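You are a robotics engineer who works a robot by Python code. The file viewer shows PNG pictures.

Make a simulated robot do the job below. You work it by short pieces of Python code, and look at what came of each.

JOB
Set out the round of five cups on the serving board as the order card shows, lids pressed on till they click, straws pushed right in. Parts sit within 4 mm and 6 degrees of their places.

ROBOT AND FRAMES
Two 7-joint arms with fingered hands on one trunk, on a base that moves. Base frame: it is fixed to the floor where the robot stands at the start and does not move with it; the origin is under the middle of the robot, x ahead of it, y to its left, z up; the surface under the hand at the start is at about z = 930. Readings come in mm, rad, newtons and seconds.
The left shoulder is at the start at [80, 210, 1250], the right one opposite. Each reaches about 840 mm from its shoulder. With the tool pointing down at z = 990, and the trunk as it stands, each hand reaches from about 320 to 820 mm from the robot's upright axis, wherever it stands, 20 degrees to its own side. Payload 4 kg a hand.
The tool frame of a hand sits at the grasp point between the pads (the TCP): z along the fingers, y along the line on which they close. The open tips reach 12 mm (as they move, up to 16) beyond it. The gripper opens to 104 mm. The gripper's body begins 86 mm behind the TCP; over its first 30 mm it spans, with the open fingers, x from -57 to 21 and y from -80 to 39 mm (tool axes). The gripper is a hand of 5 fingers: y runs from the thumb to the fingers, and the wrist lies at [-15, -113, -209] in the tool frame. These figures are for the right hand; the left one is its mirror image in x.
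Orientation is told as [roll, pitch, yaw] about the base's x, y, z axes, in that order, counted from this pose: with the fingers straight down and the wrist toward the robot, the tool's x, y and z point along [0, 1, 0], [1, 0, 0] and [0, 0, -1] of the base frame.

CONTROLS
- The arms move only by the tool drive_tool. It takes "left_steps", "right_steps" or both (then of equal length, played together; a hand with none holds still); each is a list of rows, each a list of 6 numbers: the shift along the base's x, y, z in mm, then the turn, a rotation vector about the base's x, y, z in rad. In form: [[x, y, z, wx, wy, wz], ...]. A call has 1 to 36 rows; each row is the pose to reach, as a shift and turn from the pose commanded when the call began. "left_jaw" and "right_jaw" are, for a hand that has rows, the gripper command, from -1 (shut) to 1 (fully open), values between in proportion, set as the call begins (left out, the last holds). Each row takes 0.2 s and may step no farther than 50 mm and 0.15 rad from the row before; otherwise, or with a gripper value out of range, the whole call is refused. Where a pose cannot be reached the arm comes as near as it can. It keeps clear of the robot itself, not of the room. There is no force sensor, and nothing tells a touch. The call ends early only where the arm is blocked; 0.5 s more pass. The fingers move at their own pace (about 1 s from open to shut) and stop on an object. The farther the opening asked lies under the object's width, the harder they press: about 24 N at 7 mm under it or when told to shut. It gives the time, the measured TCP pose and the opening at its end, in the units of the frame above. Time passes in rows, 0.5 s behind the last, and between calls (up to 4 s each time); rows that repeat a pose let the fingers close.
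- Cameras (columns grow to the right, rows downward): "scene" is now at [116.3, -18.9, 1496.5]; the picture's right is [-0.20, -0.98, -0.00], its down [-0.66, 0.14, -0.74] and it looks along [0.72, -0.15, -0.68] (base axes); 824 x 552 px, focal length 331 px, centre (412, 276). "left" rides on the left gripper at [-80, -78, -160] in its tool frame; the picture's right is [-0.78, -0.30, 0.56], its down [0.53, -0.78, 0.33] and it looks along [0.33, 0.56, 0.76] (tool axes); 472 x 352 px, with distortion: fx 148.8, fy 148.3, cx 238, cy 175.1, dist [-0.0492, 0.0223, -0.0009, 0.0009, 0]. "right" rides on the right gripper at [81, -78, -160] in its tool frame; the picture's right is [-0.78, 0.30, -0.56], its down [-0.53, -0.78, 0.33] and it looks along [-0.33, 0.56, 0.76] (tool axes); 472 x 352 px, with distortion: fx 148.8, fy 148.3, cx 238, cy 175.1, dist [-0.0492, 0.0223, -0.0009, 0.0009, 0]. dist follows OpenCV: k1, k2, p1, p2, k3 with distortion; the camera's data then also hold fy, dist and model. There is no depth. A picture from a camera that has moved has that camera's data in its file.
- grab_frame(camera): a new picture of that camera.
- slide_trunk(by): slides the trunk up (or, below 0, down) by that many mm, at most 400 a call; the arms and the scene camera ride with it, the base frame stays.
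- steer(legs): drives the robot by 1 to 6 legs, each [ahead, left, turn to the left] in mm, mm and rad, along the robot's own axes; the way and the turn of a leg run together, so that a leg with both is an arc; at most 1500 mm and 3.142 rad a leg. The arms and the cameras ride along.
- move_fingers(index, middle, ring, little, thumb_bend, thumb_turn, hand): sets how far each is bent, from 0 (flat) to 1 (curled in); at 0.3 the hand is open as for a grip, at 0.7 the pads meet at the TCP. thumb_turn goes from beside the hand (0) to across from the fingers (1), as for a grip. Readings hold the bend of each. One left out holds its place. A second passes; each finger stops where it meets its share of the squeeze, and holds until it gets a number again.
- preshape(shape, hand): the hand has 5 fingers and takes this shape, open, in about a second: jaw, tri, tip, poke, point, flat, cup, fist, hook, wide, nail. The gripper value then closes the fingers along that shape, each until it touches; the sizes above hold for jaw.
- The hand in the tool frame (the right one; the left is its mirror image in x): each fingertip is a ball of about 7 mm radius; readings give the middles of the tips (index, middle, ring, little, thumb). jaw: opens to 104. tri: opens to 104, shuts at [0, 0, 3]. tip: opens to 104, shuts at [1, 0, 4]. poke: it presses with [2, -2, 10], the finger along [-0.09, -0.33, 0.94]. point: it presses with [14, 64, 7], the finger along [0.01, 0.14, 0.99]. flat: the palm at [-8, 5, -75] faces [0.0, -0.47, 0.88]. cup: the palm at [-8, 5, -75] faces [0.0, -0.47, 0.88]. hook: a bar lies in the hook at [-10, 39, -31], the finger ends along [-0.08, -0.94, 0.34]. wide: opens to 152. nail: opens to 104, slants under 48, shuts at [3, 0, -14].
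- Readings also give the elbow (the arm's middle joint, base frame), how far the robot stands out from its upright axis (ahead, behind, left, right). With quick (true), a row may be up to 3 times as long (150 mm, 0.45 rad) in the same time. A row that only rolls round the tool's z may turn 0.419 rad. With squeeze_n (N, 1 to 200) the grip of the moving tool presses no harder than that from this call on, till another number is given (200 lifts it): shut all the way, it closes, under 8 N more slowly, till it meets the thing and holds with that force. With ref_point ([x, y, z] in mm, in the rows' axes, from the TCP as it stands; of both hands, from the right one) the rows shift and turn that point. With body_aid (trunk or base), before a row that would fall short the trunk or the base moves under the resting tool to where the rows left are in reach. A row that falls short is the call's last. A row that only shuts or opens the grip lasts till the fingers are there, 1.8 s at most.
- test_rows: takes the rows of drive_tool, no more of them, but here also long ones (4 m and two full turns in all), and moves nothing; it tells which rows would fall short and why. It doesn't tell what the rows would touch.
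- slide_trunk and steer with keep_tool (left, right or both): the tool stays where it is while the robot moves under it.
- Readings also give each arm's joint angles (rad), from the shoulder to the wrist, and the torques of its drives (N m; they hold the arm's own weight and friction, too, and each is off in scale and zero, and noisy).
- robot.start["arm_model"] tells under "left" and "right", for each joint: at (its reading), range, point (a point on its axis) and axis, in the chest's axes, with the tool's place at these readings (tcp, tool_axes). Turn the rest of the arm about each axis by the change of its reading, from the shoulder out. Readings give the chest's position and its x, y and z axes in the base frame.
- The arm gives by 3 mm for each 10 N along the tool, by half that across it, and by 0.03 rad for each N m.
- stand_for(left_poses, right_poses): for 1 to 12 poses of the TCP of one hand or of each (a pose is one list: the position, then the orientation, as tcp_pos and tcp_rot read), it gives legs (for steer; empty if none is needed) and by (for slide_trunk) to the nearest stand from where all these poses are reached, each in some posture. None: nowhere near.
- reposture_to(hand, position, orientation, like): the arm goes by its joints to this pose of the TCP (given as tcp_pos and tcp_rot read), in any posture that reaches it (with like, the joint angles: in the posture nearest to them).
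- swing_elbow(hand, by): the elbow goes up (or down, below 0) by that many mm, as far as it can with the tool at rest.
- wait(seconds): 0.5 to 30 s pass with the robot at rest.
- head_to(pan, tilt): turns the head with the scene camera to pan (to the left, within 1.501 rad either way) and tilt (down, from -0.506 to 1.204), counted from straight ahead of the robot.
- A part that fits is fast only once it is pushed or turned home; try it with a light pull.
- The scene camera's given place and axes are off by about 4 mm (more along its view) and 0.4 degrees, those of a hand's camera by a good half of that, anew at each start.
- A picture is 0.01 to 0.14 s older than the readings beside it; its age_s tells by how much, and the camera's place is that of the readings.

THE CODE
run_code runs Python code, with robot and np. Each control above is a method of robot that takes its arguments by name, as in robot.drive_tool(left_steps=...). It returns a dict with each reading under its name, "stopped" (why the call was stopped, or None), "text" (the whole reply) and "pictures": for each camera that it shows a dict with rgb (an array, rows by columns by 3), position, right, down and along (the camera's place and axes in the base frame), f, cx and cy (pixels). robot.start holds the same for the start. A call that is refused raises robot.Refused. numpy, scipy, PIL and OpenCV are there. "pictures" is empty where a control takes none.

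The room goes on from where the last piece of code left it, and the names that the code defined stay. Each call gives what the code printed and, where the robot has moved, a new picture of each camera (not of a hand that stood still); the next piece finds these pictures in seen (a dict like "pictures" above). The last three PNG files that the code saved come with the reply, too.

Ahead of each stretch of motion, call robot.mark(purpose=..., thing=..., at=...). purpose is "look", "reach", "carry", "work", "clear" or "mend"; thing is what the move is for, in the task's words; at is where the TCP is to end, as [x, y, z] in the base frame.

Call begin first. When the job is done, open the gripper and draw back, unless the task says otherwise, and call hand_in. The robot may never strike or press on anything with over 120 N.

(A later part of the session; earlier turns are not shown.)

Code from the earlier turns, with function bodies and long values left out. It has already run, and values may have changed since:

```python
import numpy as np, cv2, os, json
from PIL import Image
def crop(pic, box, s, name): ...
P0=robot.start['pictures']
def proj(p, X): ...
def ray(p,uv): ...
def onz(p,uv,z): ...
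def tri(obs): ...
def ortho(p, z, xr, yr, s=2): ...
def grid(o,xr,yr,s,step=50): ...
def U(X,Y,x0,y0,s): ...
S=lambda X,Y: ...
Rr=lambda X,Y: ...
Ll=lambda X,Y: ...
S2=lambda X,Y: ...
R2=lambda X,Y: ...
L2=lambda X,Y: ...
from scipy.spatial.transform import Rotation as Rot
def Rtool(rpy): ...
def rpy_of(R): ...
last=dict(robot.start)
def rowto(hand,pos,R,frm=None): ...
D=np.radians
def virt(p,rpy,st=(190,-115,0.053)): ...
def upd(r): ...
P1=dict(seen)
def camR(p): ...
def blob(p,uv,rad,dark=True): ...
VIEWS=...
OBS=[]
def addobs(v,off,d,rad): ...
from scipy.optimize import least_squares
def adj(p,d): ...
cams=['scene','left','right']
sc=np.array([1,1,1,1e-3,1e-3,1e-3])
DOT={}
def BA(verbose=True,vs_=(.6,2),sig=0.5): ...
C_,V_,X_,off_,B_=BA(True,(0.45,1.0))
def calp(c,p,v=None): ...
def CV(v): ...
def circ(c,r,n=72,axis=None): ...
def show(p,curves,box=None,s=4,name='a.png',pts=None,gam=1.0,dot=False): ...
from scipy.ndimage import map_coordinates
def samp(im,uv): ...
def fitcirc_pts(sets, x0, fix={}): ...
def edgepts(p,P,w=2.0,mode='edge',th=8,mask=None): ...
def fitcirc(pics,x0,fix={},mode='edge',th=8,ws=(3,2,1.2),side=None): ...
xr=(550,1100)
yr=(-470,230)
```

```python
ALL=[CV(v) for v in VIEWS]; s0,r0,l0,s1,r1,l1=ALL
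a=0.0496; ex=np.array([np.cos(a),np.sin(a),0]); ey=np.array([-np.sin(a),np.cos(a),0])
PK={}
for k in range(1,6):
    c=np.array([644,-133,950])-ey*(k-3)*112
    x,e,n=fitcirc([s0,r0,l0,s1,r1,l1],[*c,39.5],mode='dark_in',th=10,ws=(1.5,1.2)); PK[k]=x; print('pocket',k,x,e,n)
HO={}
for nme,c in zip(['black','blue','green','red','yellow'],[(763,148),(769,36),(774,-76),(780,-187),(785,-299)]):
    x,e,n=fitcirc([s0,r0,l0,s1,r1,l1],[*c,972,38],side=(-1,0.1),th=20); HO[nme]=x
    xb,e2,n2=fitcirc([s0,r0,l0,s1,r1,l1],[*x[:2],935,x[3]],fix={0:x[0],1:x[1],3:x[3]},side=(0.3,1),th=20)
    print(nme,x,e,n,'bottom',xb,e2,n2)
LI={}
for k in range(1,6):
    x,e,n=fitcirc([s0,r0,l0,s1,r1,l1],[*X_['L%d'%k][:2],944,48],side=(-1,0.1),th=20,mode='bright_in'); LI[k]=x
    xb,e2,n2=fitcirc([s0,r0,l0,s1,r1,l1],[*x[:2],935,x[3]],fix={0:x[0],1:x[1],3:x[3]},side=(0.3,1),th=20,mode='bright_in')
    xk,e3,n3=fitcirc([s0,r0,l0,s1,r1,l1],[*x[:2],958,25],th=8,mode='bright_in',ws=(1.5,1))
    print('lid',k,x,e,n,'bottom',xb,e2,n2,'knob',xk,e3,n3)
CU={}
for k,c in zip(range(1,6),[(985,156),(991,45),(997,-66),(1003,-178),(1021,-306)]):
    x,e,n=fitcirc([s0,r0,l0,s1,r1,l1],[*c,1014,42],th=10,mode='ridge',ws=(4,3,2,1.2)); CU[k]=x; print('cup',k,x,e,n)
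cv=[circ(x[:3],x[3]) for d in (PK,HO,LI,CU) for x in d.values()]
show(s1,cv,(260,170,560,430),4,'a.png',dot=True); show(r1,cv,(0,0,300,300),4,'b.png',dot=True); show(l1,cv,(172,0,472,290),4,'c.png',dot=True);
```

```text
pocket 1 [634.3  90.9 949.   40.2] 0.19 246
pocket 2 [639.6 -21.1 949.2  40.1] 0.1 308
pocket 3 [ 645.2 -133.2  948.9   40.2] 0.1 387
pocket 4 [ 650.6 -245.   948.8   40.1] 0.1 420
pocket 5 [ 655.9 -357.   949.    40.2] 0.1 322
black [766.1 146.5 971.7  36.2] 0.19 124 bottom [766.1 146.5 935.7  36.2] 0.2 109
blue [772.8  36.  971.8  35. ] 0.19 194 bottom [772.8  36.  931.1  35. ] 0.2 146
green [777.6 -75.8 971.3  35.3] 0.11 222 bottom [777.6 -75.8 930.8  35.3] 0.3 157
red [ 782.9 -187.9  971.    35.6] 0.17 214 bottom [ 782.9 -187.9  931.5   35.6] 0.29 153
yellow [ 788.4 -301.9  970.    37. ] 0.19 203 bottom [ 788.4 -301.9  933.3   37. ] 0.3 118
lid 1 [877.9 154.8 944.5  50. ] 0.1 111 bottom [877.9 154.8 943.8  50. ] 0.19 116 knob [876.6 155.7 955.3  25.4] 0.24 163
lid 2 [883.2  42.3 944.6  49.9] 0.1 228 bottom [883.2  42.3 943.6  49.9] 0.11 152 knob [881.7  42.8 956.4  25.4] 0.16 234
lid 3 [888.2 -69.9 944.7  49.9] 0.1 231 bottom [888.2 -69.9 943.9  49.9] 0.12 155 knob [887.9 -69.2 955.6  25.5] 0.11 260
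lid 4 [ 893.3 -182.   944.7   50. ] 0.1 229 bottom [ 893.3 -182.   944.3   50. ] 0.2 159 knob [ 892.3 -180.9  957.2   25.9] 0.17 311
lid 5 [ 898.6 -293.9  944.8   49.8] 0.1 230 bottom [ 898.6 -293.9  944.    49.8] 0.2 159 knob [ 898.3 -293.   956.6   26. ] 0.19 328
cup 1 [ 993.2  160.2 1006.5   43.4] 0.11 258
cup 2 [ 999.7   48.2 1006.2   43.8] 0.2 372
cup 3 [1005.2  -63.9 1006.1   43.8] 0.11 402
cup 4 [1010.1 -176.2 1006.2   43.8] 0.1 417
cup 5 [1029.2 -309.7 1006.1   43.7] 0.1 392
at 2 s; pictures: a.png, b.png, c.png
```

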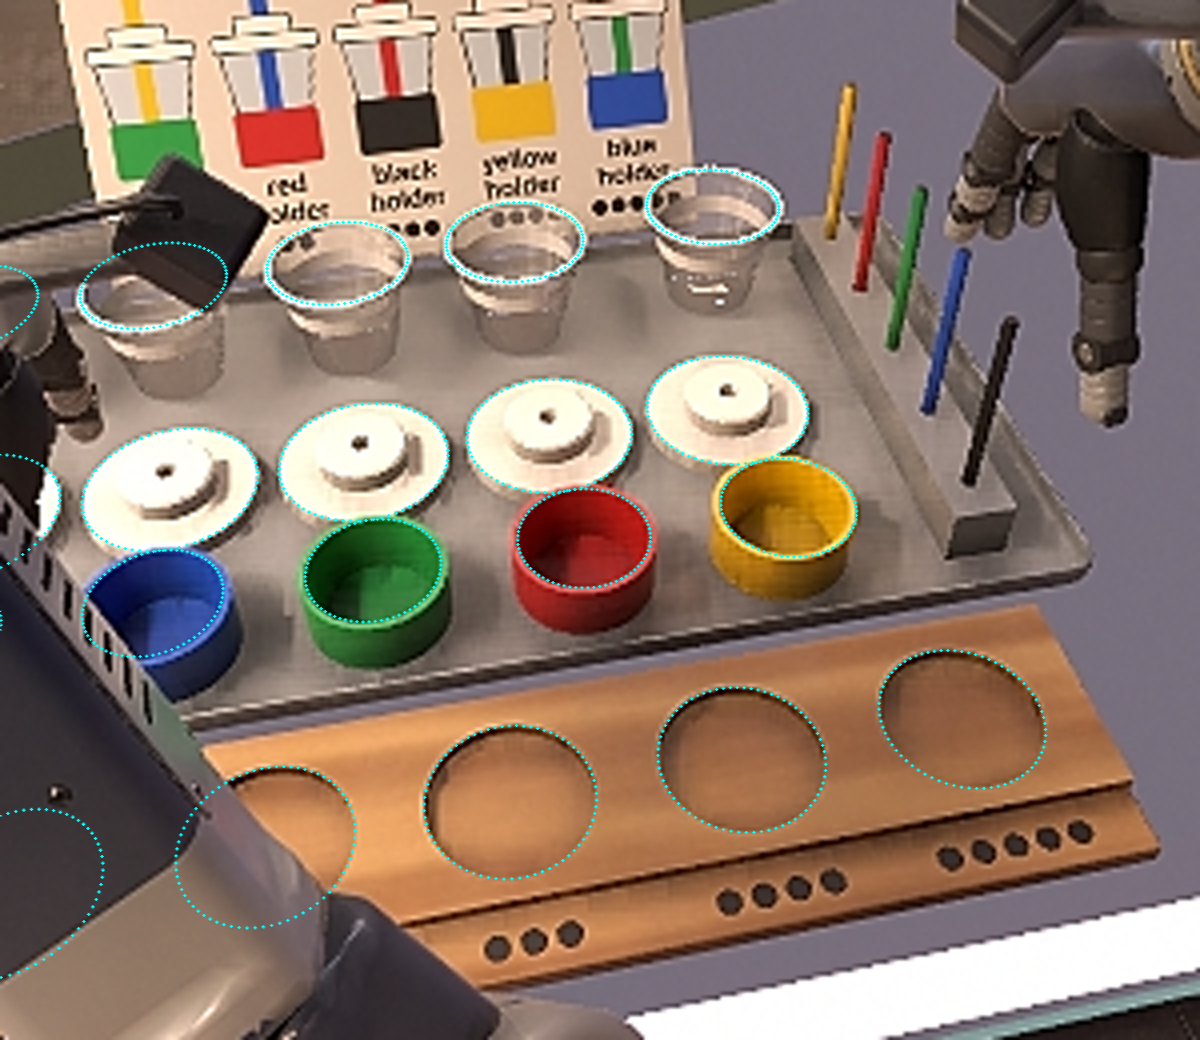

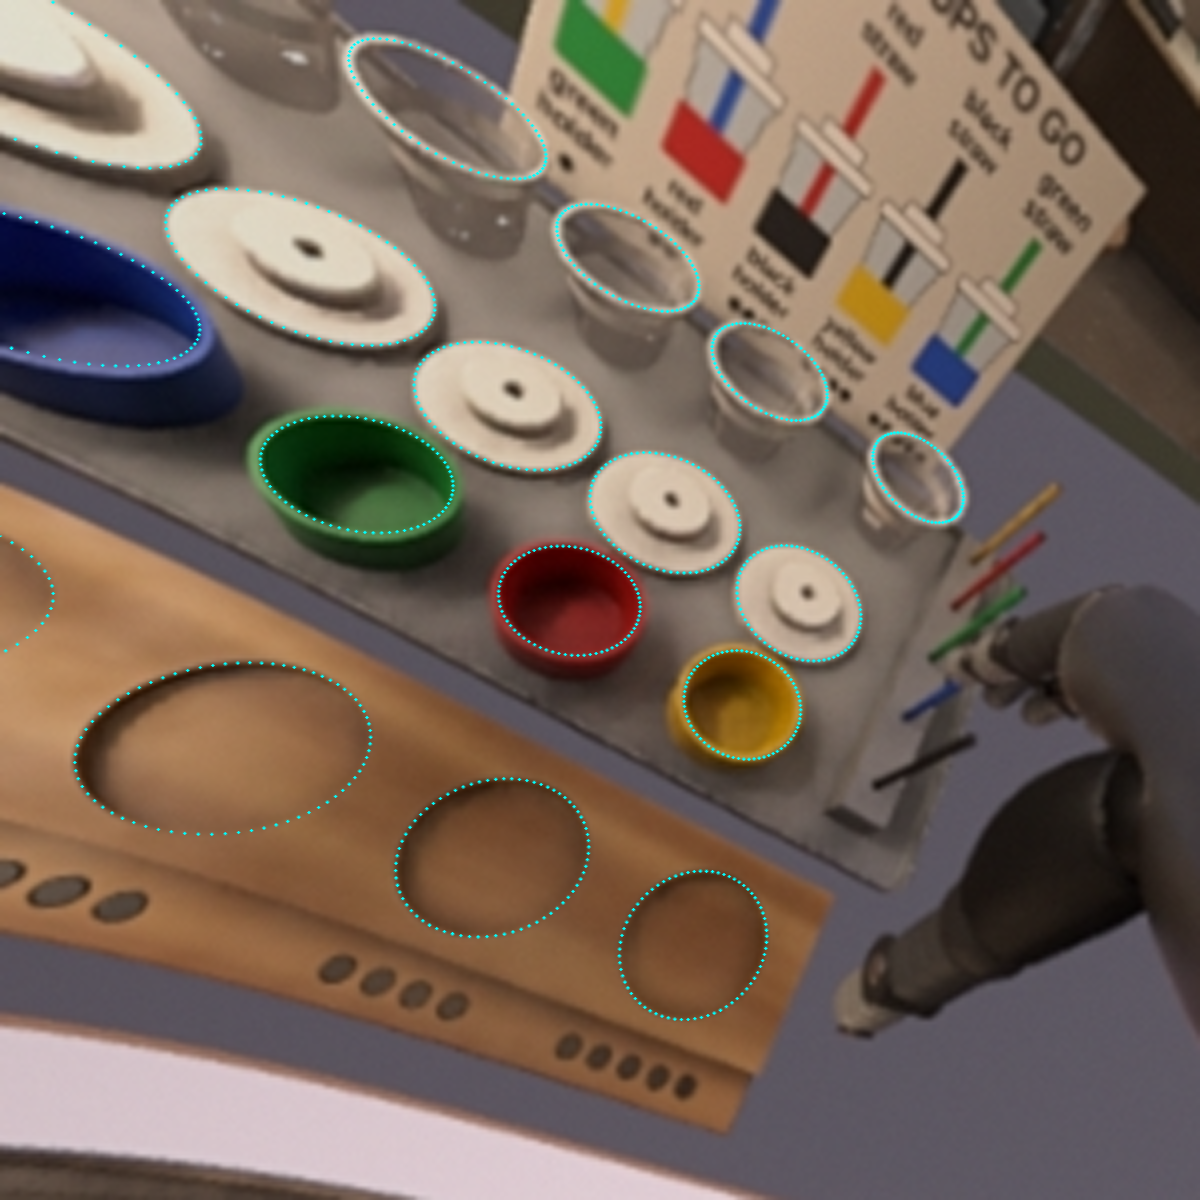

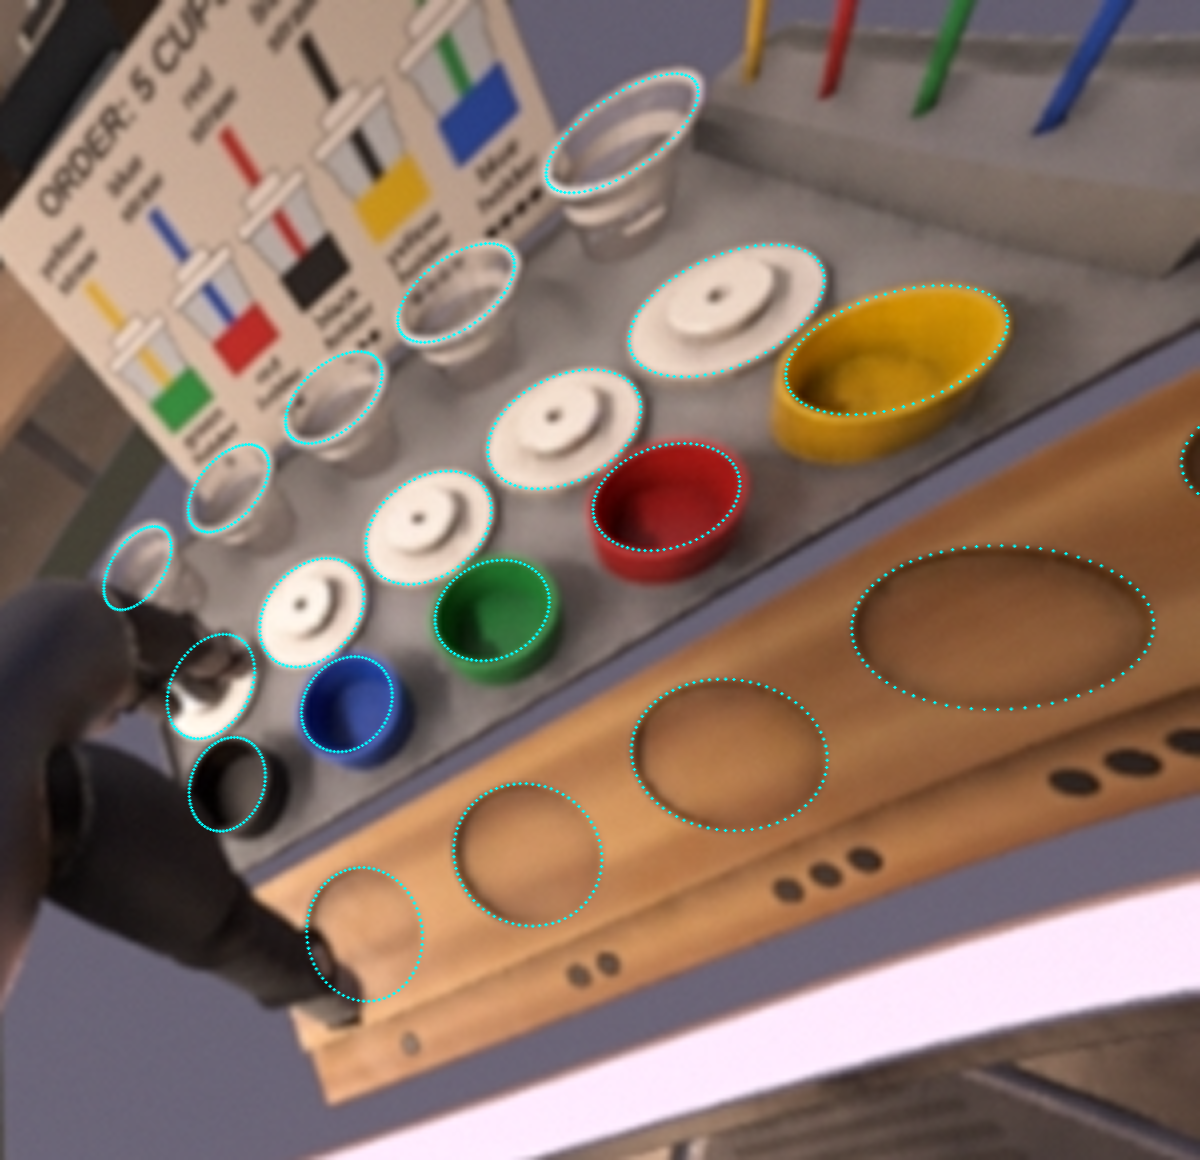

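```python
from scipy.ndimage import gaussian_filter1d
def colorness(im,nme):
    im=im.astype(float); R,G,B=im[...,0],im[...,1],im[...,2]
    return {'red':R-G,'green':G-R,'blue':B-R,'yellow':(R+G)/2-B,'black':-(R+G+B)/3,'white':(R+G+B)/3}[nme]
def axes_of(ax):
    ax=np.array(ax,float); ax/=np.linalg.norm(ax); u=np.cross([0,1,0],ax); u/=np.linalg.norm(u); return u,np.cross(ax,u),ax
def hullpts(p,rings):
    uv=np.vstack([proj(p,r) for r in rings]).astype(np.float32)
    h=cv2.convexHull(uv*100)[:,0]/100
    return h.astype(np.float32)
def sil_edges(p,rings,nme,w=1.5,th=6,step=1.5):
    h=hullpts(p,rings).astype(float); hh=np.vstack([h,h[:1]]); L=np.r_[0,np.cumsum(np.linalg.norm(np.diff(hh,axis=0),axis=1))]
    s=np.arange(0,L[-1],step); uv=np.c_[np.interp(s,L,hh[:,0]),np.interp(s,L,hh[:,1])]
    t=np.roll(uv,-1,0)-np.roll(uv,1,0); t/=np.linalg.norm(t,axis=1,keepdims=True); n=np.c_[t[:,1],-t[:,0]]
    if ((uv-uv.mean(0))*n).sum()<0: n=-n
    o=np.arange(-w,w+1e-6,0.1); G=uv[:,None]+o[None,:,None]*n[:,None]
    ci=colorness(p['rgb'],nme); sm=lambda g: map_coordinates(ci,[g[...,1],g[...,0]],order=1,mode='nearest')
    sco=gaussian_filter1d(sm(G-0.6*n[:,None])-sm(G+0.6*n[:,None]),3,axis=1,mode='nearest')
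    j=sco.argmax(1); E=G[np.arange(len(j)),j]; H,W=ci.shape
    ok=(sco.max(1)>th)&(j>0)&(j<len(o)-1)&(E[:,0]>2)&(E[:,0]<W-3)&(E[:,1]>2)&(E[:,1]<H-3)
    return E[ok]
def hull_dist(h,E):
    h=h.astype(float); t=np.roll(h,-1,0)-h; ln=np.linalg.norm(t,axis=1); k=ln>1e-3; h=h[k]; t=t[k]/ln[k,None]; n=np.c_[t[:,1],-t[:,0]]
    if ((h-h.mean(0))*n).sum()<0: n=-n
    return ((E[:,None]-h[None])*n[None]).sum(-1).max(1)
def hullpts(p,rings):
    from scipy.spatial import ConvexHull
    uv=np.vstack([proj(p,r) for r in rings]); return uv[ConvexHull(uv).vertices]
def fitsil(pics,model,x0,nme,ws=(2.5,1.5,1.2),prior=None,th=6):
    x=np.array(x0,float)
    for w in ws:
        Es=[sil_edges(p,model(x),nme,w,th) for p in pics]
        def f(x):
            m=model(x); r=[hull_dist(hullpts(p,m),E) for p,E in zip(pics,Es) if len(E)]
            if prior is not None: r.append(prior(x))
            return np.concatenate(r)
        s=least_squares(f,x,loss='cauchy',f_scale=0.3,diff_step=None,x_scale=1.0); x=s.x
    return x,round(np.median(np.abs(s.fun)),2),len(s.fun),Es
cyl=lambda x:[circ([x[0],x[1],x[2]],x[4]),circ([x[0],x[1],x[3]],x[4])]
for nme in HO:
    x,e,n,_=fitsil(ALL,cyl,[HO[nme][0]-1,HO[nme][1],970,934,38],nme); print(nme,x,e,n); HO[nme]=x
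S1=lambda X,Y:(s1,U(X,Y,260,170,4)); R1=lambda X,Y:(r1,U(X,Y,0,0,4)); L1=lambda X,Y:(l1,U(X,Y,172,0,4)); S0=lambda X,Y:(s0,U(X,Y,260,80,4)); RR0=lambda X,Y:(r0,U(X,Y,0,0,4))
ST={}
for n,top,bot in [('yellow',[S1(849,87),R1(1057,487),S0(853,303),RR0(1146,423)],[S1(832,235),R1(974,561),L1(751,78),S0(837,441)]),
 ('red',[S1(885,135),R1(1042,538),S0(886,339),RR0(1142,459)],[S1(860,287),R1(954,605),L1(827,94),S0(866,479)]),
 ('green',[S1(921,189),R1(1022,593),S0(920,376),RR0(1138,496)],[S1(893,346),R1(933,657),L1(924,111),S0(898,519)]),
 ('blue',[S1(963,252),RR0(1133,540)],[S1(929,410),R1(907,717),L1(1045,128),S0(931,564)]),
 ('black',[S1(1011,321),R1(972,740)],[S1(970,481),R1(877,785)])]:
    t,e1=tri(top); b,e2=tri(bot); print(n,t,b,np.abs(e1).max(),np.abs(e2).max())
    stm=lambda x:[circ([x[0],x[1],x[2]],x[6],24),circ([x[3],x[4],x[5]],x[6],24)]
    x,e,m,_=fitsil([s0,s1,r0,r1,l1],stm,[*t,*b,3.5],n,ws=(1.2,1.0)); print('   ',x,e,m); ST[n]=x
```

```text
black [766.8 148.6 969.  936.1  38.3] 0.19 238
blue [773.3  37.3 970.4 936.3  38.7] 0.2 395
green [778.2 -74.9 970.9 936.7  38.7] 0.2 402
red [ 783.8 -187.   970.5  937.1   38.8] 0.2 386
yellow [ 788.8 -299.1  970.1  937.    38.8] 0.2 422
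yellow [1031.2 -394.3 1084.3] [1032.2 -395.8  970.6] 0.4 0.8
    [1031.1 -394.1 1082.6 1033.5 -394.9  971.3    4.2] 0.18 198
red [ 975.9 -401.  1080.6] [ 972.2 -398.2  970.2] 0.4 0.8
    [ 971.9 -397.2 1082.   973.4 -397.7  969.9    4.1] 0.17 215
green [ 912.1 -401.8 1083.2] [ 912.4 -401.9  969.2] 0.4 1.1
    [ 911.6 -400.  1081.3  913.6 -400.9  969.2    3.9] 0.15 217
blue [ 854.8 -407.3 1080.6] [ 853.1 -404.9  967.9] 0.8 0.9
    [ 859.2 -406.7 1078.4  852.2 -403.4  969.     3.6] 0.15 221
black [ 790.7 -407.  1084.1] [ 791.6 -407.2  969.2] 0.2 0.2
    [ 788.1 -404.9 1086.7  791.4 -406.3  969.7    3.7] 0.15 133
at 2 s; pictures: none, as the robot has not moved
```

```python
AM=robot.start['arm_model']
def FK(h,q,rd=None):
    rd=rd or last; m=AM[h]; R=np.eye(3); t=np.zeros(3); pts=[]
    for i in range(7):
        p=np.array(m['point'][i]); ax=np.array(m['axis'][i]); ax=ax/np.linalg.norm(ax)
        pts.append(R@p+t)
        Ri=Rot.from_rotvec(ax*(q[i]-m['at'][i])).as_matrix()
        t=R@(p-Ri@p)+t; R=R@Ri
    Cx=np.array(rd['chest axes']).T; c=np.array(rd['chest position'])
    return Cx@(R@np.array(m['tcp'])+t)+c, Cx@R@np.array(m['tool_axes']).T, np.array([Cx@p+c for p in pts])
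def IK(h,pos,R,q0,wq=0.01):
    rg=np.array(AM[h]['range'])
    def f(q):
        p,Rq,_=FK(h,q); return np.r_[(p-pos),200*Rot.from_matrix(Rq@R.T).as_rotvec(),wq*(q-q0)*100]
    s=least_squares(f,np.clip(q0,rg[:,0]+1e-3,rg[:,1]-1e-3),bounds=(rg[:,0],rg[:,1])); return s.x,np.linalg.norm(s.fun[:6])
for h in('left','right'):
    p,R,pts=FK(h,last[h+'_joint angles']); print(h,p,rpy_of(R)*1000,pts[3],pts[5])
qr=np.array(last['right_joint angles']); ql=np.array(last['left_joint angles'])
for yaw in (0,-15,-30):
  q,e=IK('left',np.array([778,-75,1060.]),Rtool(D([0,0,yaw])),qr)
  with np.printoptions(precision=2): print(yaw,q,e,FK('left',q)[2][3])
q,e=IK('left',np.array([778,-75,1060.]),Rtool(D([0,0,-10])),qr)
for t in np.linspace(0,1,9):
    p,R,pts=FK('left',ql+(q-ql)*t); print(p,np.degrees(rpy_of(R)),pts[3])
```

```text
left [ 638.    13.2 1161.5] [ 1.6  1.1 49.9] [ 427.7 -111.  1119.1] [ 524.1   22.2 1370.9]
right [ 692.5 -362.2 1175.5] [ 1.9  2.3 48.7] [ 480.7 -507.1 1129.8] [ 580.4 -383.1 1384.9]
0 [ 0.1   1.15 -0.91  1.38  0.46 -1.63  0.78] 0.005943394724863267 [ 521.81  156.55 1116.95]
-15 [ 0.16  1.13 -0.88  1.39  0.59 -1.53  0.5 ] 0.004645230629038597 [ 515.23  170.77 1111.07]
-30 [ 0.2   1.12 -0.83  1.36  0.75 -1.46  0.19] 0.005086703233092625 [ 511.55  178.37 1108.44]
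[ 638.    13.2 1161.5] [0.1 0.1 2.9] [ 427.7 -111.  1119.1]
[ 681.5    1.2 1207.2] [  1.2 -10.8   1. ] [ 454.9  -83.8 1116.1]
[ 713.5  -19.  1242.5] [  2.9 -18.7  -2.4] [ 478.2  -53.  1113.7]
[ 737.2  -44.5 1260.2] [  5.1 -23.4  -6.9] [ 497.1  -19.4 1111.9]
[ 755.4  -70.4 1256.3] [  6.8 -24.4 -11.4] [ 511.3   16.5 1110.8]
[ 769.5  -90.5 1230.4] [  7.3 -22.  -14.6] [ 520.5   53.9 1110.4]
[ 779.1  -99.7 1185.4] [  6.1 -16.8 -15.7] [ 524.5   91.9 1110.6]
[ 782.6  -94.7 1126.5] [  3.5  -9.2 -14.1] [ 523.3  129.7 1111.4]
[ 778.  -75. 1060.] [ -0.  -0. -10.] [ 517.2  166.7 1112.7]
at 2 s; pictures: none, as the robot has not moved
```

```python
robot.mark(purpose='reach',thing='green holder',at=[778,-75,965])
r=upd(robot.preshape(shape='tri',hand='left')); print(last['left_fingertips'],last['left_bend'],last['left_gripper_width'])
r=upd(robot.reposture_to(hand='left',position=[778,-75,1040],orientation=[0,0,float(D(-5))],like=[0.2,1.13,-0.9,1.35,0.5,-1.55,0.6]))
def st(h):
    with np.printoptions(precision=2):
        print(h,'t',last['time'],'pos',last[h+'_tcp_pos'],'rot',np.degrees(last[h+'_tcp_rot']),'w',last[h+'_gripper_width'],'elbow',last[h+'_elbow'],'chest z',last['chest position'][2])
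        print('   tips',last[h+'_fingertips'],'bend',last[h+'_bend']); print('   q',last[h+'_joint angles'],'tau',last[h+'_joint torques'])
st('left')
```

```text
[[-8.2, 58.6, 3.1], [8.6, 59.2, 3.9], [25.5, -7.0, -51.8], [37.3, -9.4, -56.2], [0.4, -58.7, 1.7]] [0.31, 0.3, 0.93, 0.93, 0.3, 0.97] 102.1
left t 6.7 pos [777.9, -74.8, 1041.4] rot [ 0.   -0.17 -5.16] w 102.1 elbow [511.7, 163.3, 1097.7] chest z 1249.9
   tips [[-8.2, 58.6, 3.1], [8.6, 59.2, 3.9], [23.3, -6.9, -55.3], [35.9, -7.6, -62.5], [-0.2, -59.9, 1.7]] bend [0.31, 0.3, 0.95, 0.96, 0.3, 0.97]
   q [0.124, 1.082, -0.888, 1.408, 0.445, -1.571, 0.679] tau [-1.15, 10.53, 6.32, 2.41, -0.5, 0.4, 0.09]
at 7 s; pictures: scene, left
```

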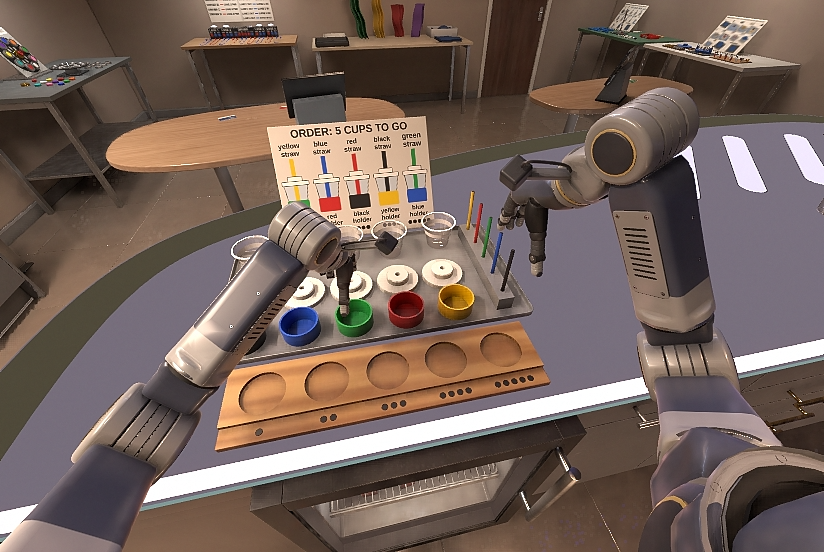

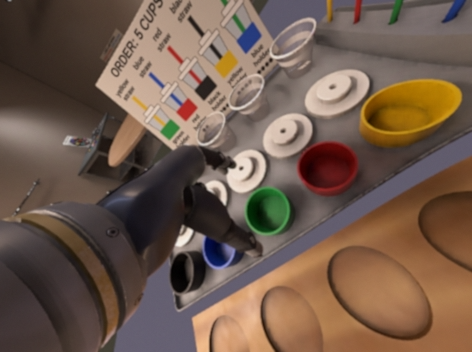

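```python
a=0.0486; ex=np.array([np.cos(a),np.sin(a),0]); ey=np.array([-np.sin(a),np.cos(a),0])
POCK={k:np.array([645.15,-133.1,949.])-ey*(k-3)*112 for k in range(1,6)}
FEAT={}
for k in range(1,6):
    FEAT['P%d'%k]=dict(c=POCK[k],r=40.15,mode='dark_in',th=10)
    FEAT['L%d'%k]=dict(c=LI[k][:3].copy(),r=49.9,mode='bright_in',th=20,side=(-1,0.1))
    FEAT['C%d'%k]=dict(c=CU[k][:3].copy(),r=43.75,mode='ridge',th=10)
for n in DOT: FEAT[n]=dict(c=X_[n].copy(),r=6.0,mode='dark_in',th=15,n=16)
def circ_res(p,uv,c,r):
    Q=onz(p,uv,c[2]); d=Q[:,:2]-c[:2]; n=d/np.linalg.norm(d,axis=1,keepdims=True)
    Pn=np.c_[c[:2]+n*r,np.full(len(n),c[2])]; t=np.c_[-n[:,1],n[:,0],0*n[:,0]]
    a=proj(p,Pn); tt=proj(p,Pn+0.1*t)-a; tt/=np.linalg.norm(tt,axis=1,keepdims=True)
    return (uv-a)[:,0]*tt[:,1]-(uv-a)[:,1]*tt[:,0]
def getedges(p,names,w):
    E={}
    for n in names:
        F=FEAT[n]; 
        if (F['c']-p['position'])@p['along']<60: continue
        P=circ(F['c'],F['r'],F.get('n',72)); m=np.ones(len(P),bool)
        d3=P-p['position']; m&=(d3@p['along'])/np.linalg.norm(d3,axis=1)>0.42
        if 'side' in F:
            d=p['position'][:2]-F['c'][:2]; d/=np.linalg.norm(d); cs=(P[:,:2]-F['c'][:2])@d/F['r']; m&=(cs>F['side'][0])&(cs<F['side'][1])
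        if not m.any(): continue
        e=edgepts(p,P,w,F['mode'],F['th'],m)
        if len(e)>=(10 if n[0]=='d' else 12): E[n]=e
    return E
def refine(p,names=None,ws=(2,1.2),sp=(1.5,4),verbose=True):
    names=names or list(FEAT); d=np.zeros(6)
    for w in ws:
        q=adj(p,d*sc); E=getedges(q,names,w)
        if w==ws[-1]:
            E={n:e for n,e in E.items() if np.median(np.abs(circ_res(q,e,FEAT[n]['c'],FEAT[n]['r'])))<0.45}
        def f(d):
            q=adj(p,d*sc)
            return np.concatenate([circ_res(q,e,FEAT[n]['c'],FEAT[n]['r']) for n,e in E.items()]+[0.6*d/np.array([sp[0]]*3+[sp[1]]*3)*0.5])
        s=least_squares(f,d,loss='cauchy',f_scale=0.3); d=s.x
    q=adj(p,d*sc); H=s.jac.T@s.jac
    if verbose: print('refine',p.get('cam'),d,'med',round(np.median(np.abs(s.fun)),2),len(s.fun),len(E),'sd',0.5*np.sqrt(np.diag(np.linalg.inv(H))))
    q['E']=E
    return q
pl=refine(calp('left',seen['left'])); ps=refine(calp('scene',seen['scene']))
RAW=[('s0','scene',P0['scene']),('r0','right',P0['right']),('l0','left',P0['left']),('s1','scene',P1['scene']),('r1','right',P1['right']),('l1','left',P1['left']),('s2','scene',seen['scene']),('l2','left',seen['left'])]
def tips_world(h,rd=None):
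    rd=rd or last; return np.array(rd[h+'_fingertips'])@Rtool(rd[h+'_tcp_rot']).T+rd[h+'_tcp_pos']
def sphere(p,c,r):
    return circ(c,r,36,axis=c-p['position'])
T=tips_world('left')
show(pl,[circ(F['c'],F['r']) for F in FEAT.values()]+[sphere(pl,t,7) for t in T]+cyl(HO['green']),(150,20,472,352),3,'a.png',dot=True)
show(ps,[circ(F['c'],F['r']) for F in FEAT.values()]+[sphere(ps,t,7) for t in np.vstack([T,tips_world('right')])],(200,170,560,460),3,'b.png',dot=True);
```

```text
refine left [-1.9 -0.6  0.7 -1.3  2.4  1. ] med 0.11 524 11 sd [0.3 0.3 0.1 0.6 1.1 0.5]
refine scene [ 0.9 -1.   0.6 -0.9 -0.8  0.4] med 0.1 940 28 sd [0.6 0.5 0.2 0.6 0.7 0.4]
at 7 s; pictures: a.png, b.png
```

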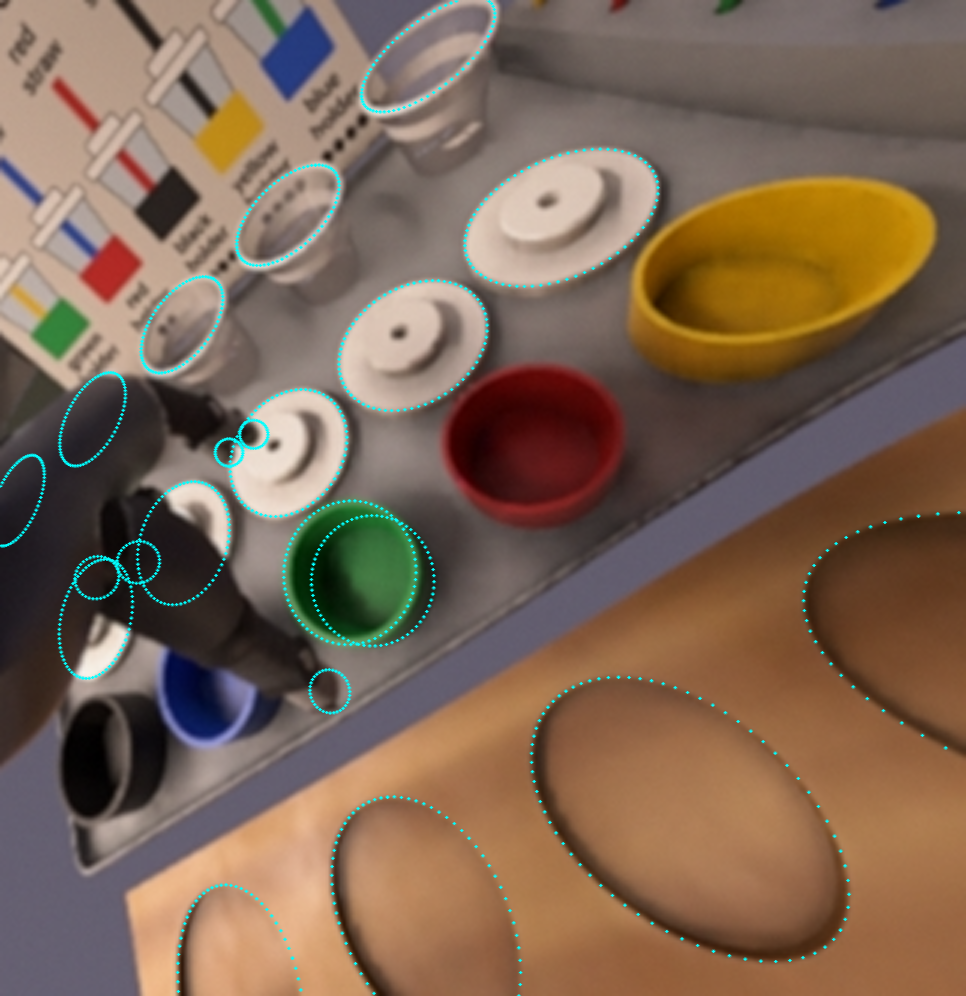

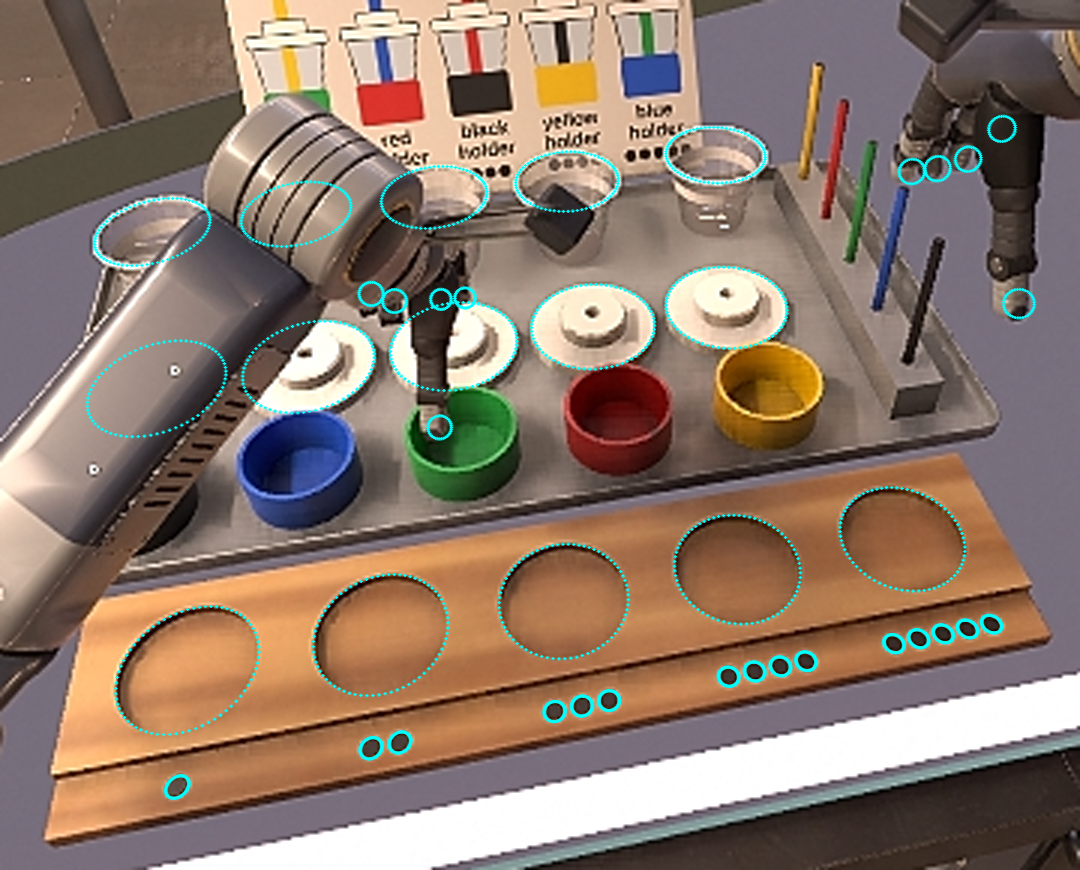

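```python
from scipy.spatial.transform import Slerp
CMD={'left':(np.array([778,-75,1040.]),Rtool([0,0,D(-5)])),'right':(np.array(last['right_tcp_pos']),Rtool(last['right_tcp_rot']))}
def meas(h): return np.array(last[h+'_tcp_pos']),Rtool(last[h+'_tcp_rot'])
def plan(h,wps,vmax=42,acc=16,vend=5,vstart=10,rmax=0.12,blend=35,start=None):
    # wps: list of (pos,R or None[,vlimit for the leg]); corners are rounded
    p0,Rc=start or CMD[h]; P=[p0]; Rs=[Rc]; VL=[]
    for w in wps:
        P.append(np.array(w[0],float)); Rs.append(Rs[-1] if w[1] is None else w[1]); VL.append(w[2] if len(w)>2 else vmax)
    n=len(P)-1
    ang=[np.linalg.norm(Rot.from_matrix(Rs[i+1]@Rs[i].T).as_rotvec()) for i in range(n)]
    Ls=[max(np.linalg.norm(P[i+1]-P[i]),ang[i]*vmax/rmax,1e-3) for i in range(n)]
    cum=np.r_[0,np.cumsum(Ls)]; s=np.linspace(0,cum[-1],int(cum[-1]*2)+3)
    def lin(s): return np.stack([np.interp(s,cum,[p[k] for p in P]) for k in range(3)],-1)
    pos=lin(s); u=s.copy()
    for i in range(1,n):
        b=min(blend,Ls[i-1]*0.5,Ls[i]*0.5); m=(s>cum[i]-b)&(s<cum[i]+b); t=((s[m]-cum[i]+b)/(2*b))[:,None]
        pos[m]=(1-t)**2*lin(cum[i]-b)+2*t*(1-t)*P[i]+t**2*lin(cum[i]+b)
    sl=Slerp(cum,Rot.from_matrix(np.array(Rs)))
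    v=np.array(VL,float)[np.clip(np.searchsorted(cum,s)-1,0,n-1)]; v[0]=min(v[0],vstart); v[-1]=min(v[-1],vend); ds=s[1]-s[0]
    for i in range(1,len(s)): v[i]=min(v[i],np.sqrt(v[i-1]**2+2*acc*ds))
    for i in range(len(s)-2,-1,-1): v[i]=min(v[i],np.sqrt(v[i+1]**2+2*acc*ds))
    T=np.r_[0,np.cumsum(ds/(0.5*(v[1:]+v[:-1])))]; N=max(1,int(np.ceil(T[-1]))); ts=np.linspace(0,T[-1],N+1)[1:]
    ss=np.interp(ts,T,s).clip(0,cum[-1]); Pp=np.stack([np.interp(ss,s,pos[:,k]) for k in range(3)],-1); RR=sl(ss).as_matrix()
    return [(Pp[i],RR[i]) for i in range(N)]
def torows(h,poses): return [[float(x) for x in rowto(h,p,R,CMD[h])] for p,R in poses]
PICS={}
def run(paths,jaw={},test=True,**kw):
    n=max(len(v) for v in paths.values()); paths={h:v+[v[-1]]*(n-len(v)) for h,v in paths.items()}
    for i in range(0,n,36):
        args={h+'_steps':torows(h,v[i:i+36]) for h,v in paths.items()}
        if test:
            t=robot.test_rows(**args)
            if 'every row is in reach' not in t['text']: raise RuntimeError(t['text'])
        r=upd(robot.drive_tool(**args,**{h+'_jaw':float(j) for h,j in jaw.items()},**kw))
        for h,v in paths.items(): CMD[h]=v[i:i+36][-1]
        PICS.update(r['pictures'])
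        if r['stopped']: print(r['text']); raise RuntimeError('stopped')
    for h in paths:
        p,R=meas(h); 
        with np.printoptions(precision=2): print(h,n,'rows; t',last['time'],'pos',p,'err',p-CMD[h][0],np.degrees(Rot.from_matrix(R@CMD[h][1].T).as_rotvec()),'w',last[h+'_gripper_width'])
    return r
def go(h,wps,jaw=None,squeeze=None,test=True,**kw):
    k={} if squeeze is None else {'squeeze_n':squeeze}
    return run({h:plan(h,wps,**kw)},{} if jaw is None else {h:jaw},test,**k)
def grip(h,jaw,squeeze=None,n=1):
    k={} if squeeze is None else {'squeeze_n':squeeze}
    return run({h:[CMD[h]]*n},{h:jaw},False,**k)
def jw(w,full=102.): return float(np.clip(2*w/full-1,-1,1))
r=go('left',[([778.2,-74.9,965],None)],jaw=jw(94)); print(list(r['pictures'])); st('left')
pre=dict(PICS)
r=grip('left',-1,12); st('left')
```

```text
left 4 rows; t 7.9 pos [778.6 -76.3 965.7] err [ 0.4 -1.4  0.7] [-0.01 -0.06 -0.16] w 97.1
[]
left t 7.9 pos [778.6, -76.3, 965.7] rot [ 0.   -0.06 -5.16] w 97.1 elbow [482.7, 160.5, 1062.1] chest z 1250.2
   tips [[-7.2, 55.0, 3.8], [8.3, 55.3, 3.9], [25.5, -8.0, -54.7], [37.3, -8.2, -61.3], [-0.4, -56.4, 3.1]] bend [0.32, 0.33, 0.95, 0.96, 0.32, 0.97]
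   q [0.154, 0.935, -0.97, 1.372, 0.354, -1.407, 0.698] tau [-1.61, 9.88, 5.77, 2.84, -0.51, 0.44, 0.13]
left 1 rows; t 12.0 pos [778.9 -76.2 966. ] err [ 0.7 -1.3  1. ] [-0.02 -0.17 -0.16] w 11.8
left t 12.0 pos [778.9, -76.2, 966.0] rot [ 0.   -0.17 -5.16] w 11.8 elbow [482.7, 160.5, 1062.1] chest z 1250.2
   tips [[-8.3, 11.9, 1.1], [8.6, -1.8, 0.5], [25.2, -7.7, -61.2], [35.2, -7.4, -67.4], [-1.1, -34.1, 5.2]] bend [0.68, 0.73, 0.99, 1.0, 0.6, 1.0]
   q [0.154, 0.937, -0.97, 1.372, 0.354, -1.407, 0.698] tau [-1.99, 10.22, 5.67, 2.82, -0.12, 0.28, 0.07]
at 12 s; pictures: scene, left
```

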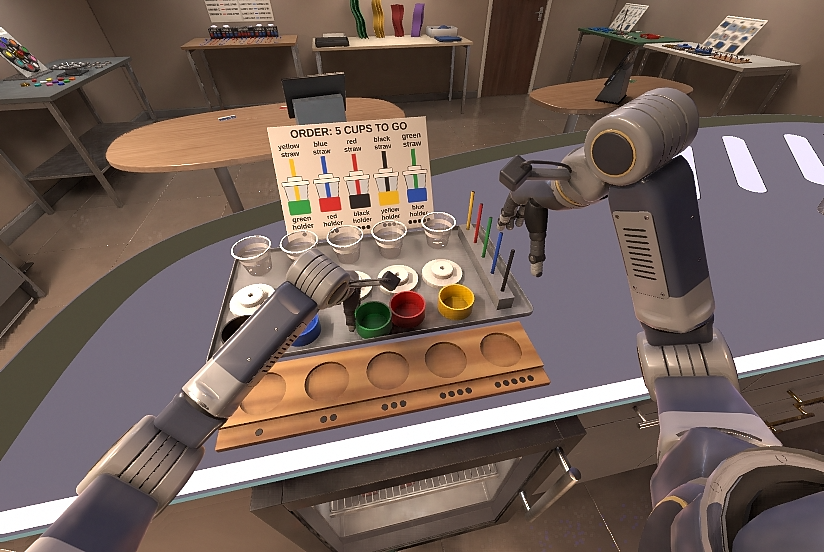

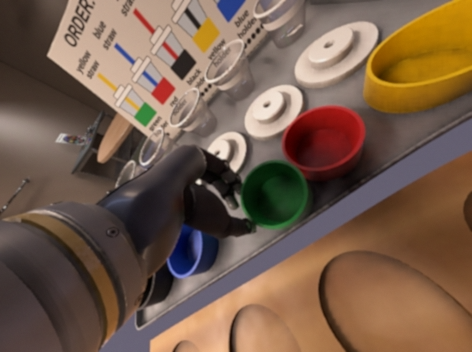

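```python
NM=[n for n in FEAT]
pl=refine(calp('left',seen['left'])); ps=refine(calp('scene',seen['scene']))
RAW+=[('s3','scene',seen['scene']),('l3','left',seen['left'])]
T=tips_world('left')
print(T)
for nme,c in (('green',(768,-114)),('red',(784,-190)),('blue',(773,37))):
    x,e,n,_=fitsil([pl,ps],cyl,[*c,970,936,38.5],nme,ws=(5,3,1.5,1.2),prior=lambda x:(x[2:]-[970.4,936.7,38.7])*3); print(nme,x,e,n); HO[nme+'2']=x
show(pl,[sphere(pl,t,7) for t in T]+cyl(HO['green2']),(160,100,380,280),5,'a.png',dot=True,gam=0.6)
show(ps,[sphere(ps,t,7) for t in T]+cyl(HO['green2']),(290,260,440,360),7,'b.png',dot=True,gam=0.6);
p2=refine(calp('left',RAW[7][2])); 
show(p2,[],(160,120,300,280),7,'c.png',dot=True,gam=0.6);
```

```text
refine left [-0.9 -0.3  0.7  1.1  3.5  1.6] med 0.19 472 11 sd [0.2 0.3 0.1 0.8 0.6 0.5]
refine scene [ 1.3 -1.   0.5 -0.9 -1.3  0.7] med 0.1 1047 29 sd [0.5 0.5 0.2 0.6 0.6 0.4]
[[ 790.   -85.5  964.9]
 [ 777.9  -67.5  965.5]
 [ 773.3  -50.4 1027.2]
 [ 774.5  -40.5 1033.4]
 [ 744.9  -74.2  960.7]]
green [ 764.4 -114.5  970.4  945.    39.1] 0.2 166
red [ 783.6 -189.8  971.4  936.7   38.8] 0.12 197
blue [772.7  37.4 971.6 936.   38.7] 0.15 94
refine left [-1.9 -0.6  0.7 -1.3  2.4  1. ] med 0.11 524 11 sd [0.3 0.3 0.1 0.6 1.1 0.5]
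at 12 s; pictures: a.png, b.png, c.png
```

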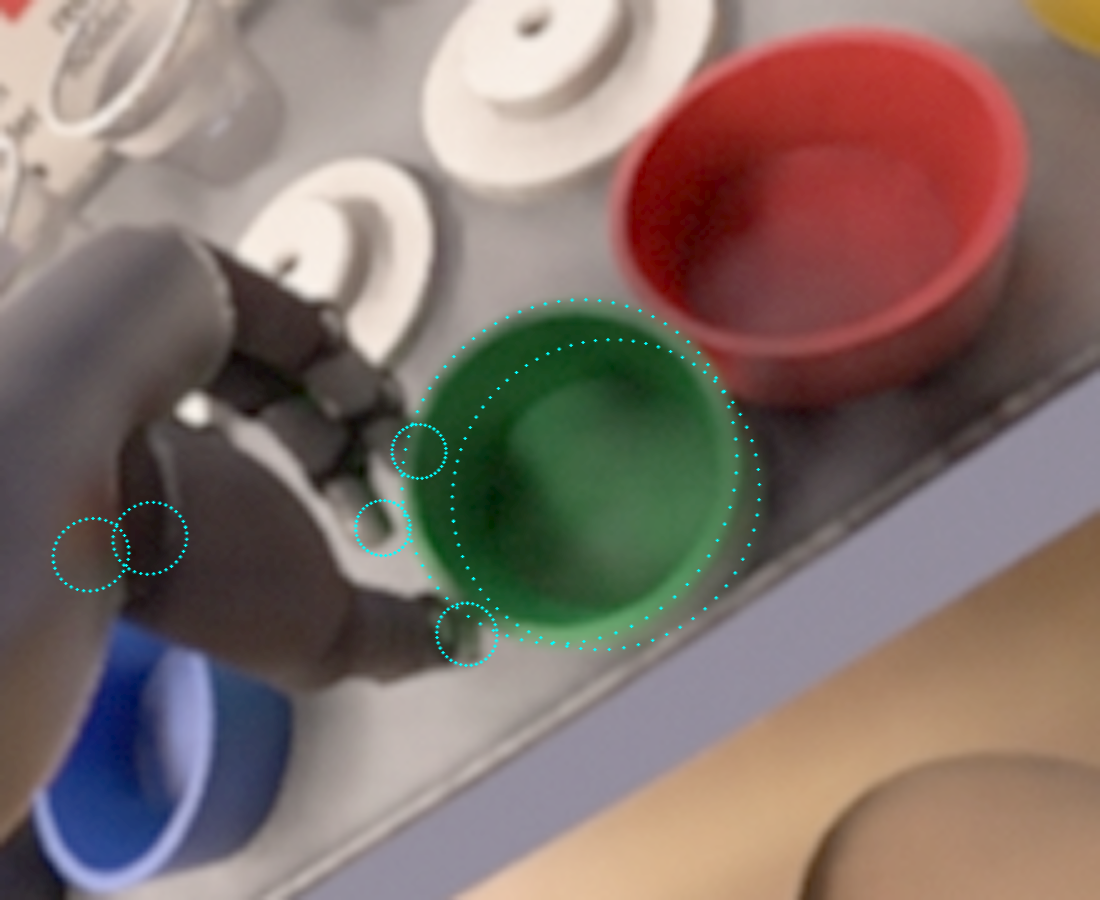

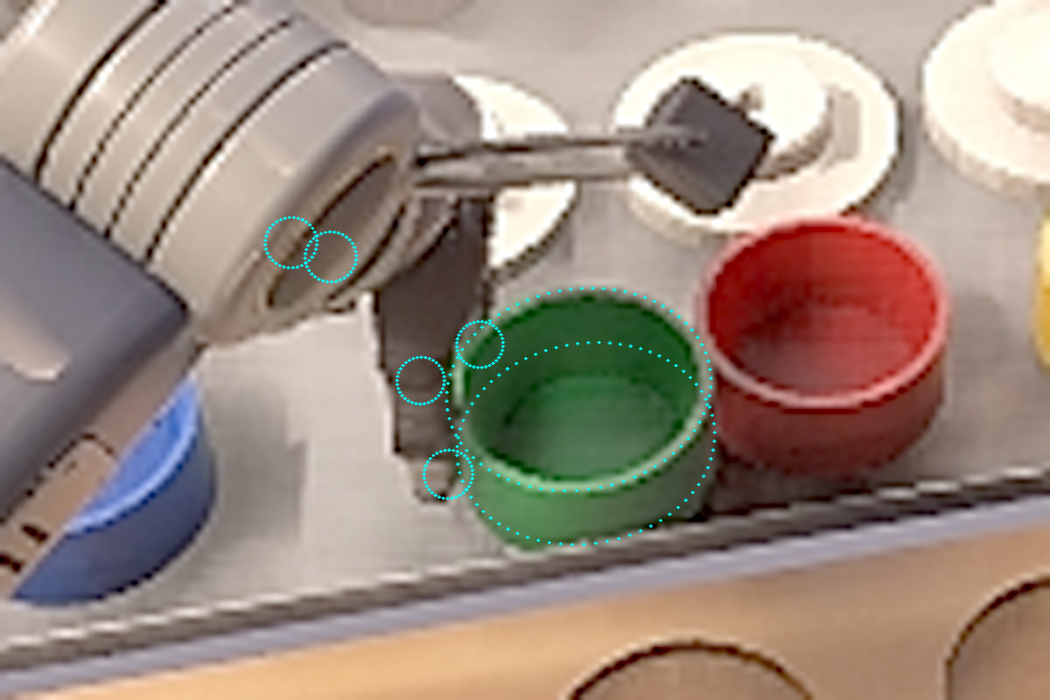

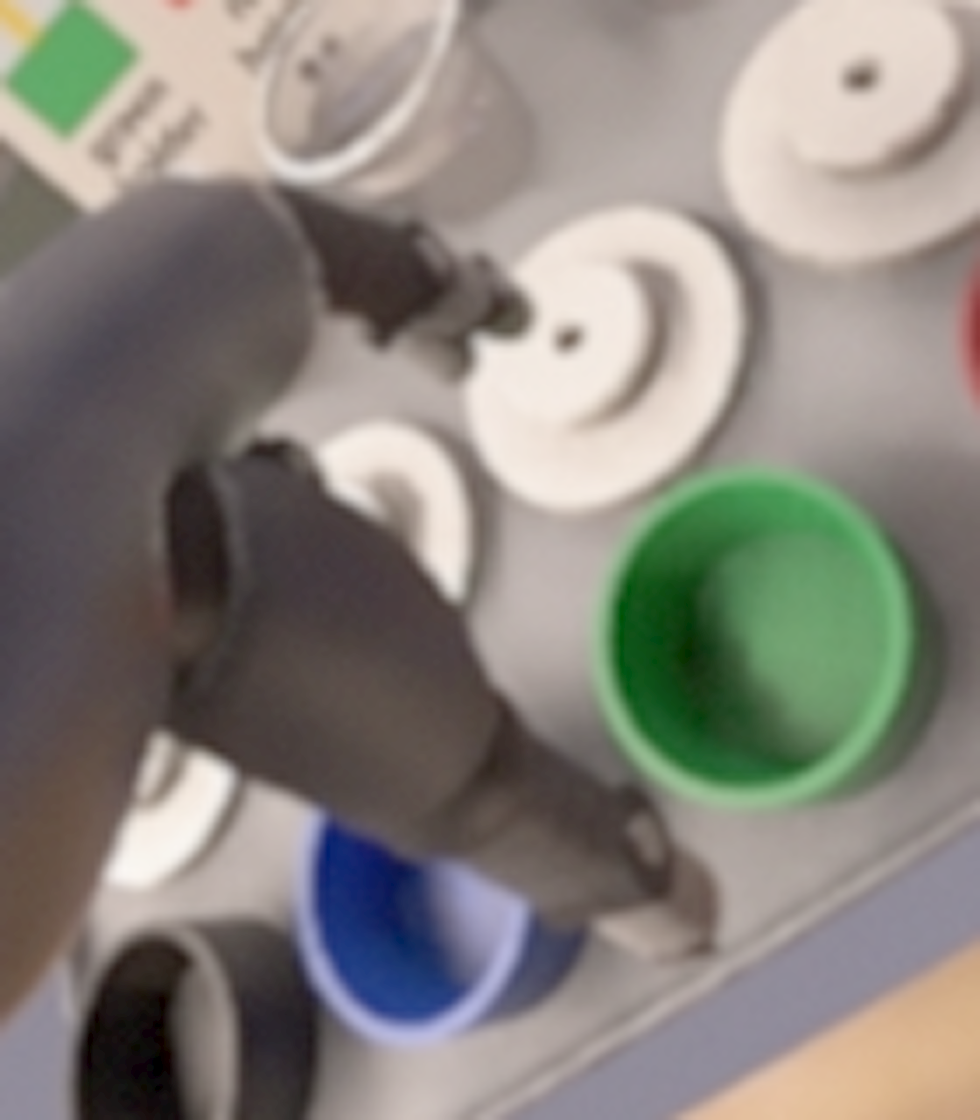

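```python
robot.mark(purpose='mend',thing='green holder',at=[778,-75,965])
grip('left',1); st('left')
def snap(c): return robot.grab_frame(camera=c)['pictures'][c]
RD={}
def rec(c,tag=None):
    p=snap(c); tag=tag or '%s%d'%(c[0],len(RAW)); RAW.append((tag,c,p)); RD[tag]=dict(last); return p
rec('left'); rec('scene')
robot.mark(purpose='look',thing='tray and serving board',at=[778,-75,965])
ims=[]
for pan,tilt in [(-0.65,1.1),(0.55,1.0),(0.0,0.55)]:
    r=upd(robot.head_to(pan=pan,tilt=tilt)); p=rec('scene'); ims.append(p['rgb']); q=refine(calp('scene',p),ws=(3,2,1.2),sp=(3,6))
Image.fromarray(np.vstack(ims[:2])).save('a.png')
```

```text
left 1 rows; t 17.1 pos [778.5 -76.5 966. ] err [ 0.3 -1.6  1. ] [-0.01 -0.06 -0.16] w 96.2
left t 17.1 pos [778.5, -76.5, 966.0] rot [ 0.   -0.06 -5.16] w 96.2 elbow [482.7, 160.5, 1062.1] chest z 1250.2
   tips [[-8.7, 58.7, 3.2], [8.0, 59.4, 4.4], [24.6, -6.9, -56.1], [35.5, -9.5, -63.0], [0.5, -58.5, 2.4]] bend [0.3, 0.3, 0.95, 0.96, 0.34, 0.97]
   q [0.154, 0.935, -0.97, 1.372, 0.354, -1.407, 0.698] tau [-1.46, 10.33, 5.87, 2.81, -0.48, 0.41, 0.09]
refine scene [ 0.5 -0.6  0.1 -2.1 -2.2  0.3] med 0.1 1005 28 sd [0.3 0.4 0.3 0.5 0.5 0.3]
refine scene [ 3.  -3.2  0.7 -1.2  0.1 -1.2] med 0.1 1007 28 sd [0.4 0.4 0.3 0.5 0.6 0.3]
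refine scene [ 1.4 -0.9  0.6 -0.4 -0.5  0.1] med 0.1 1072 30 sd [0.5 0.5 0.2 0.6 0.6 0.5]
at 25 s; pictures: scene, left, a.png
```

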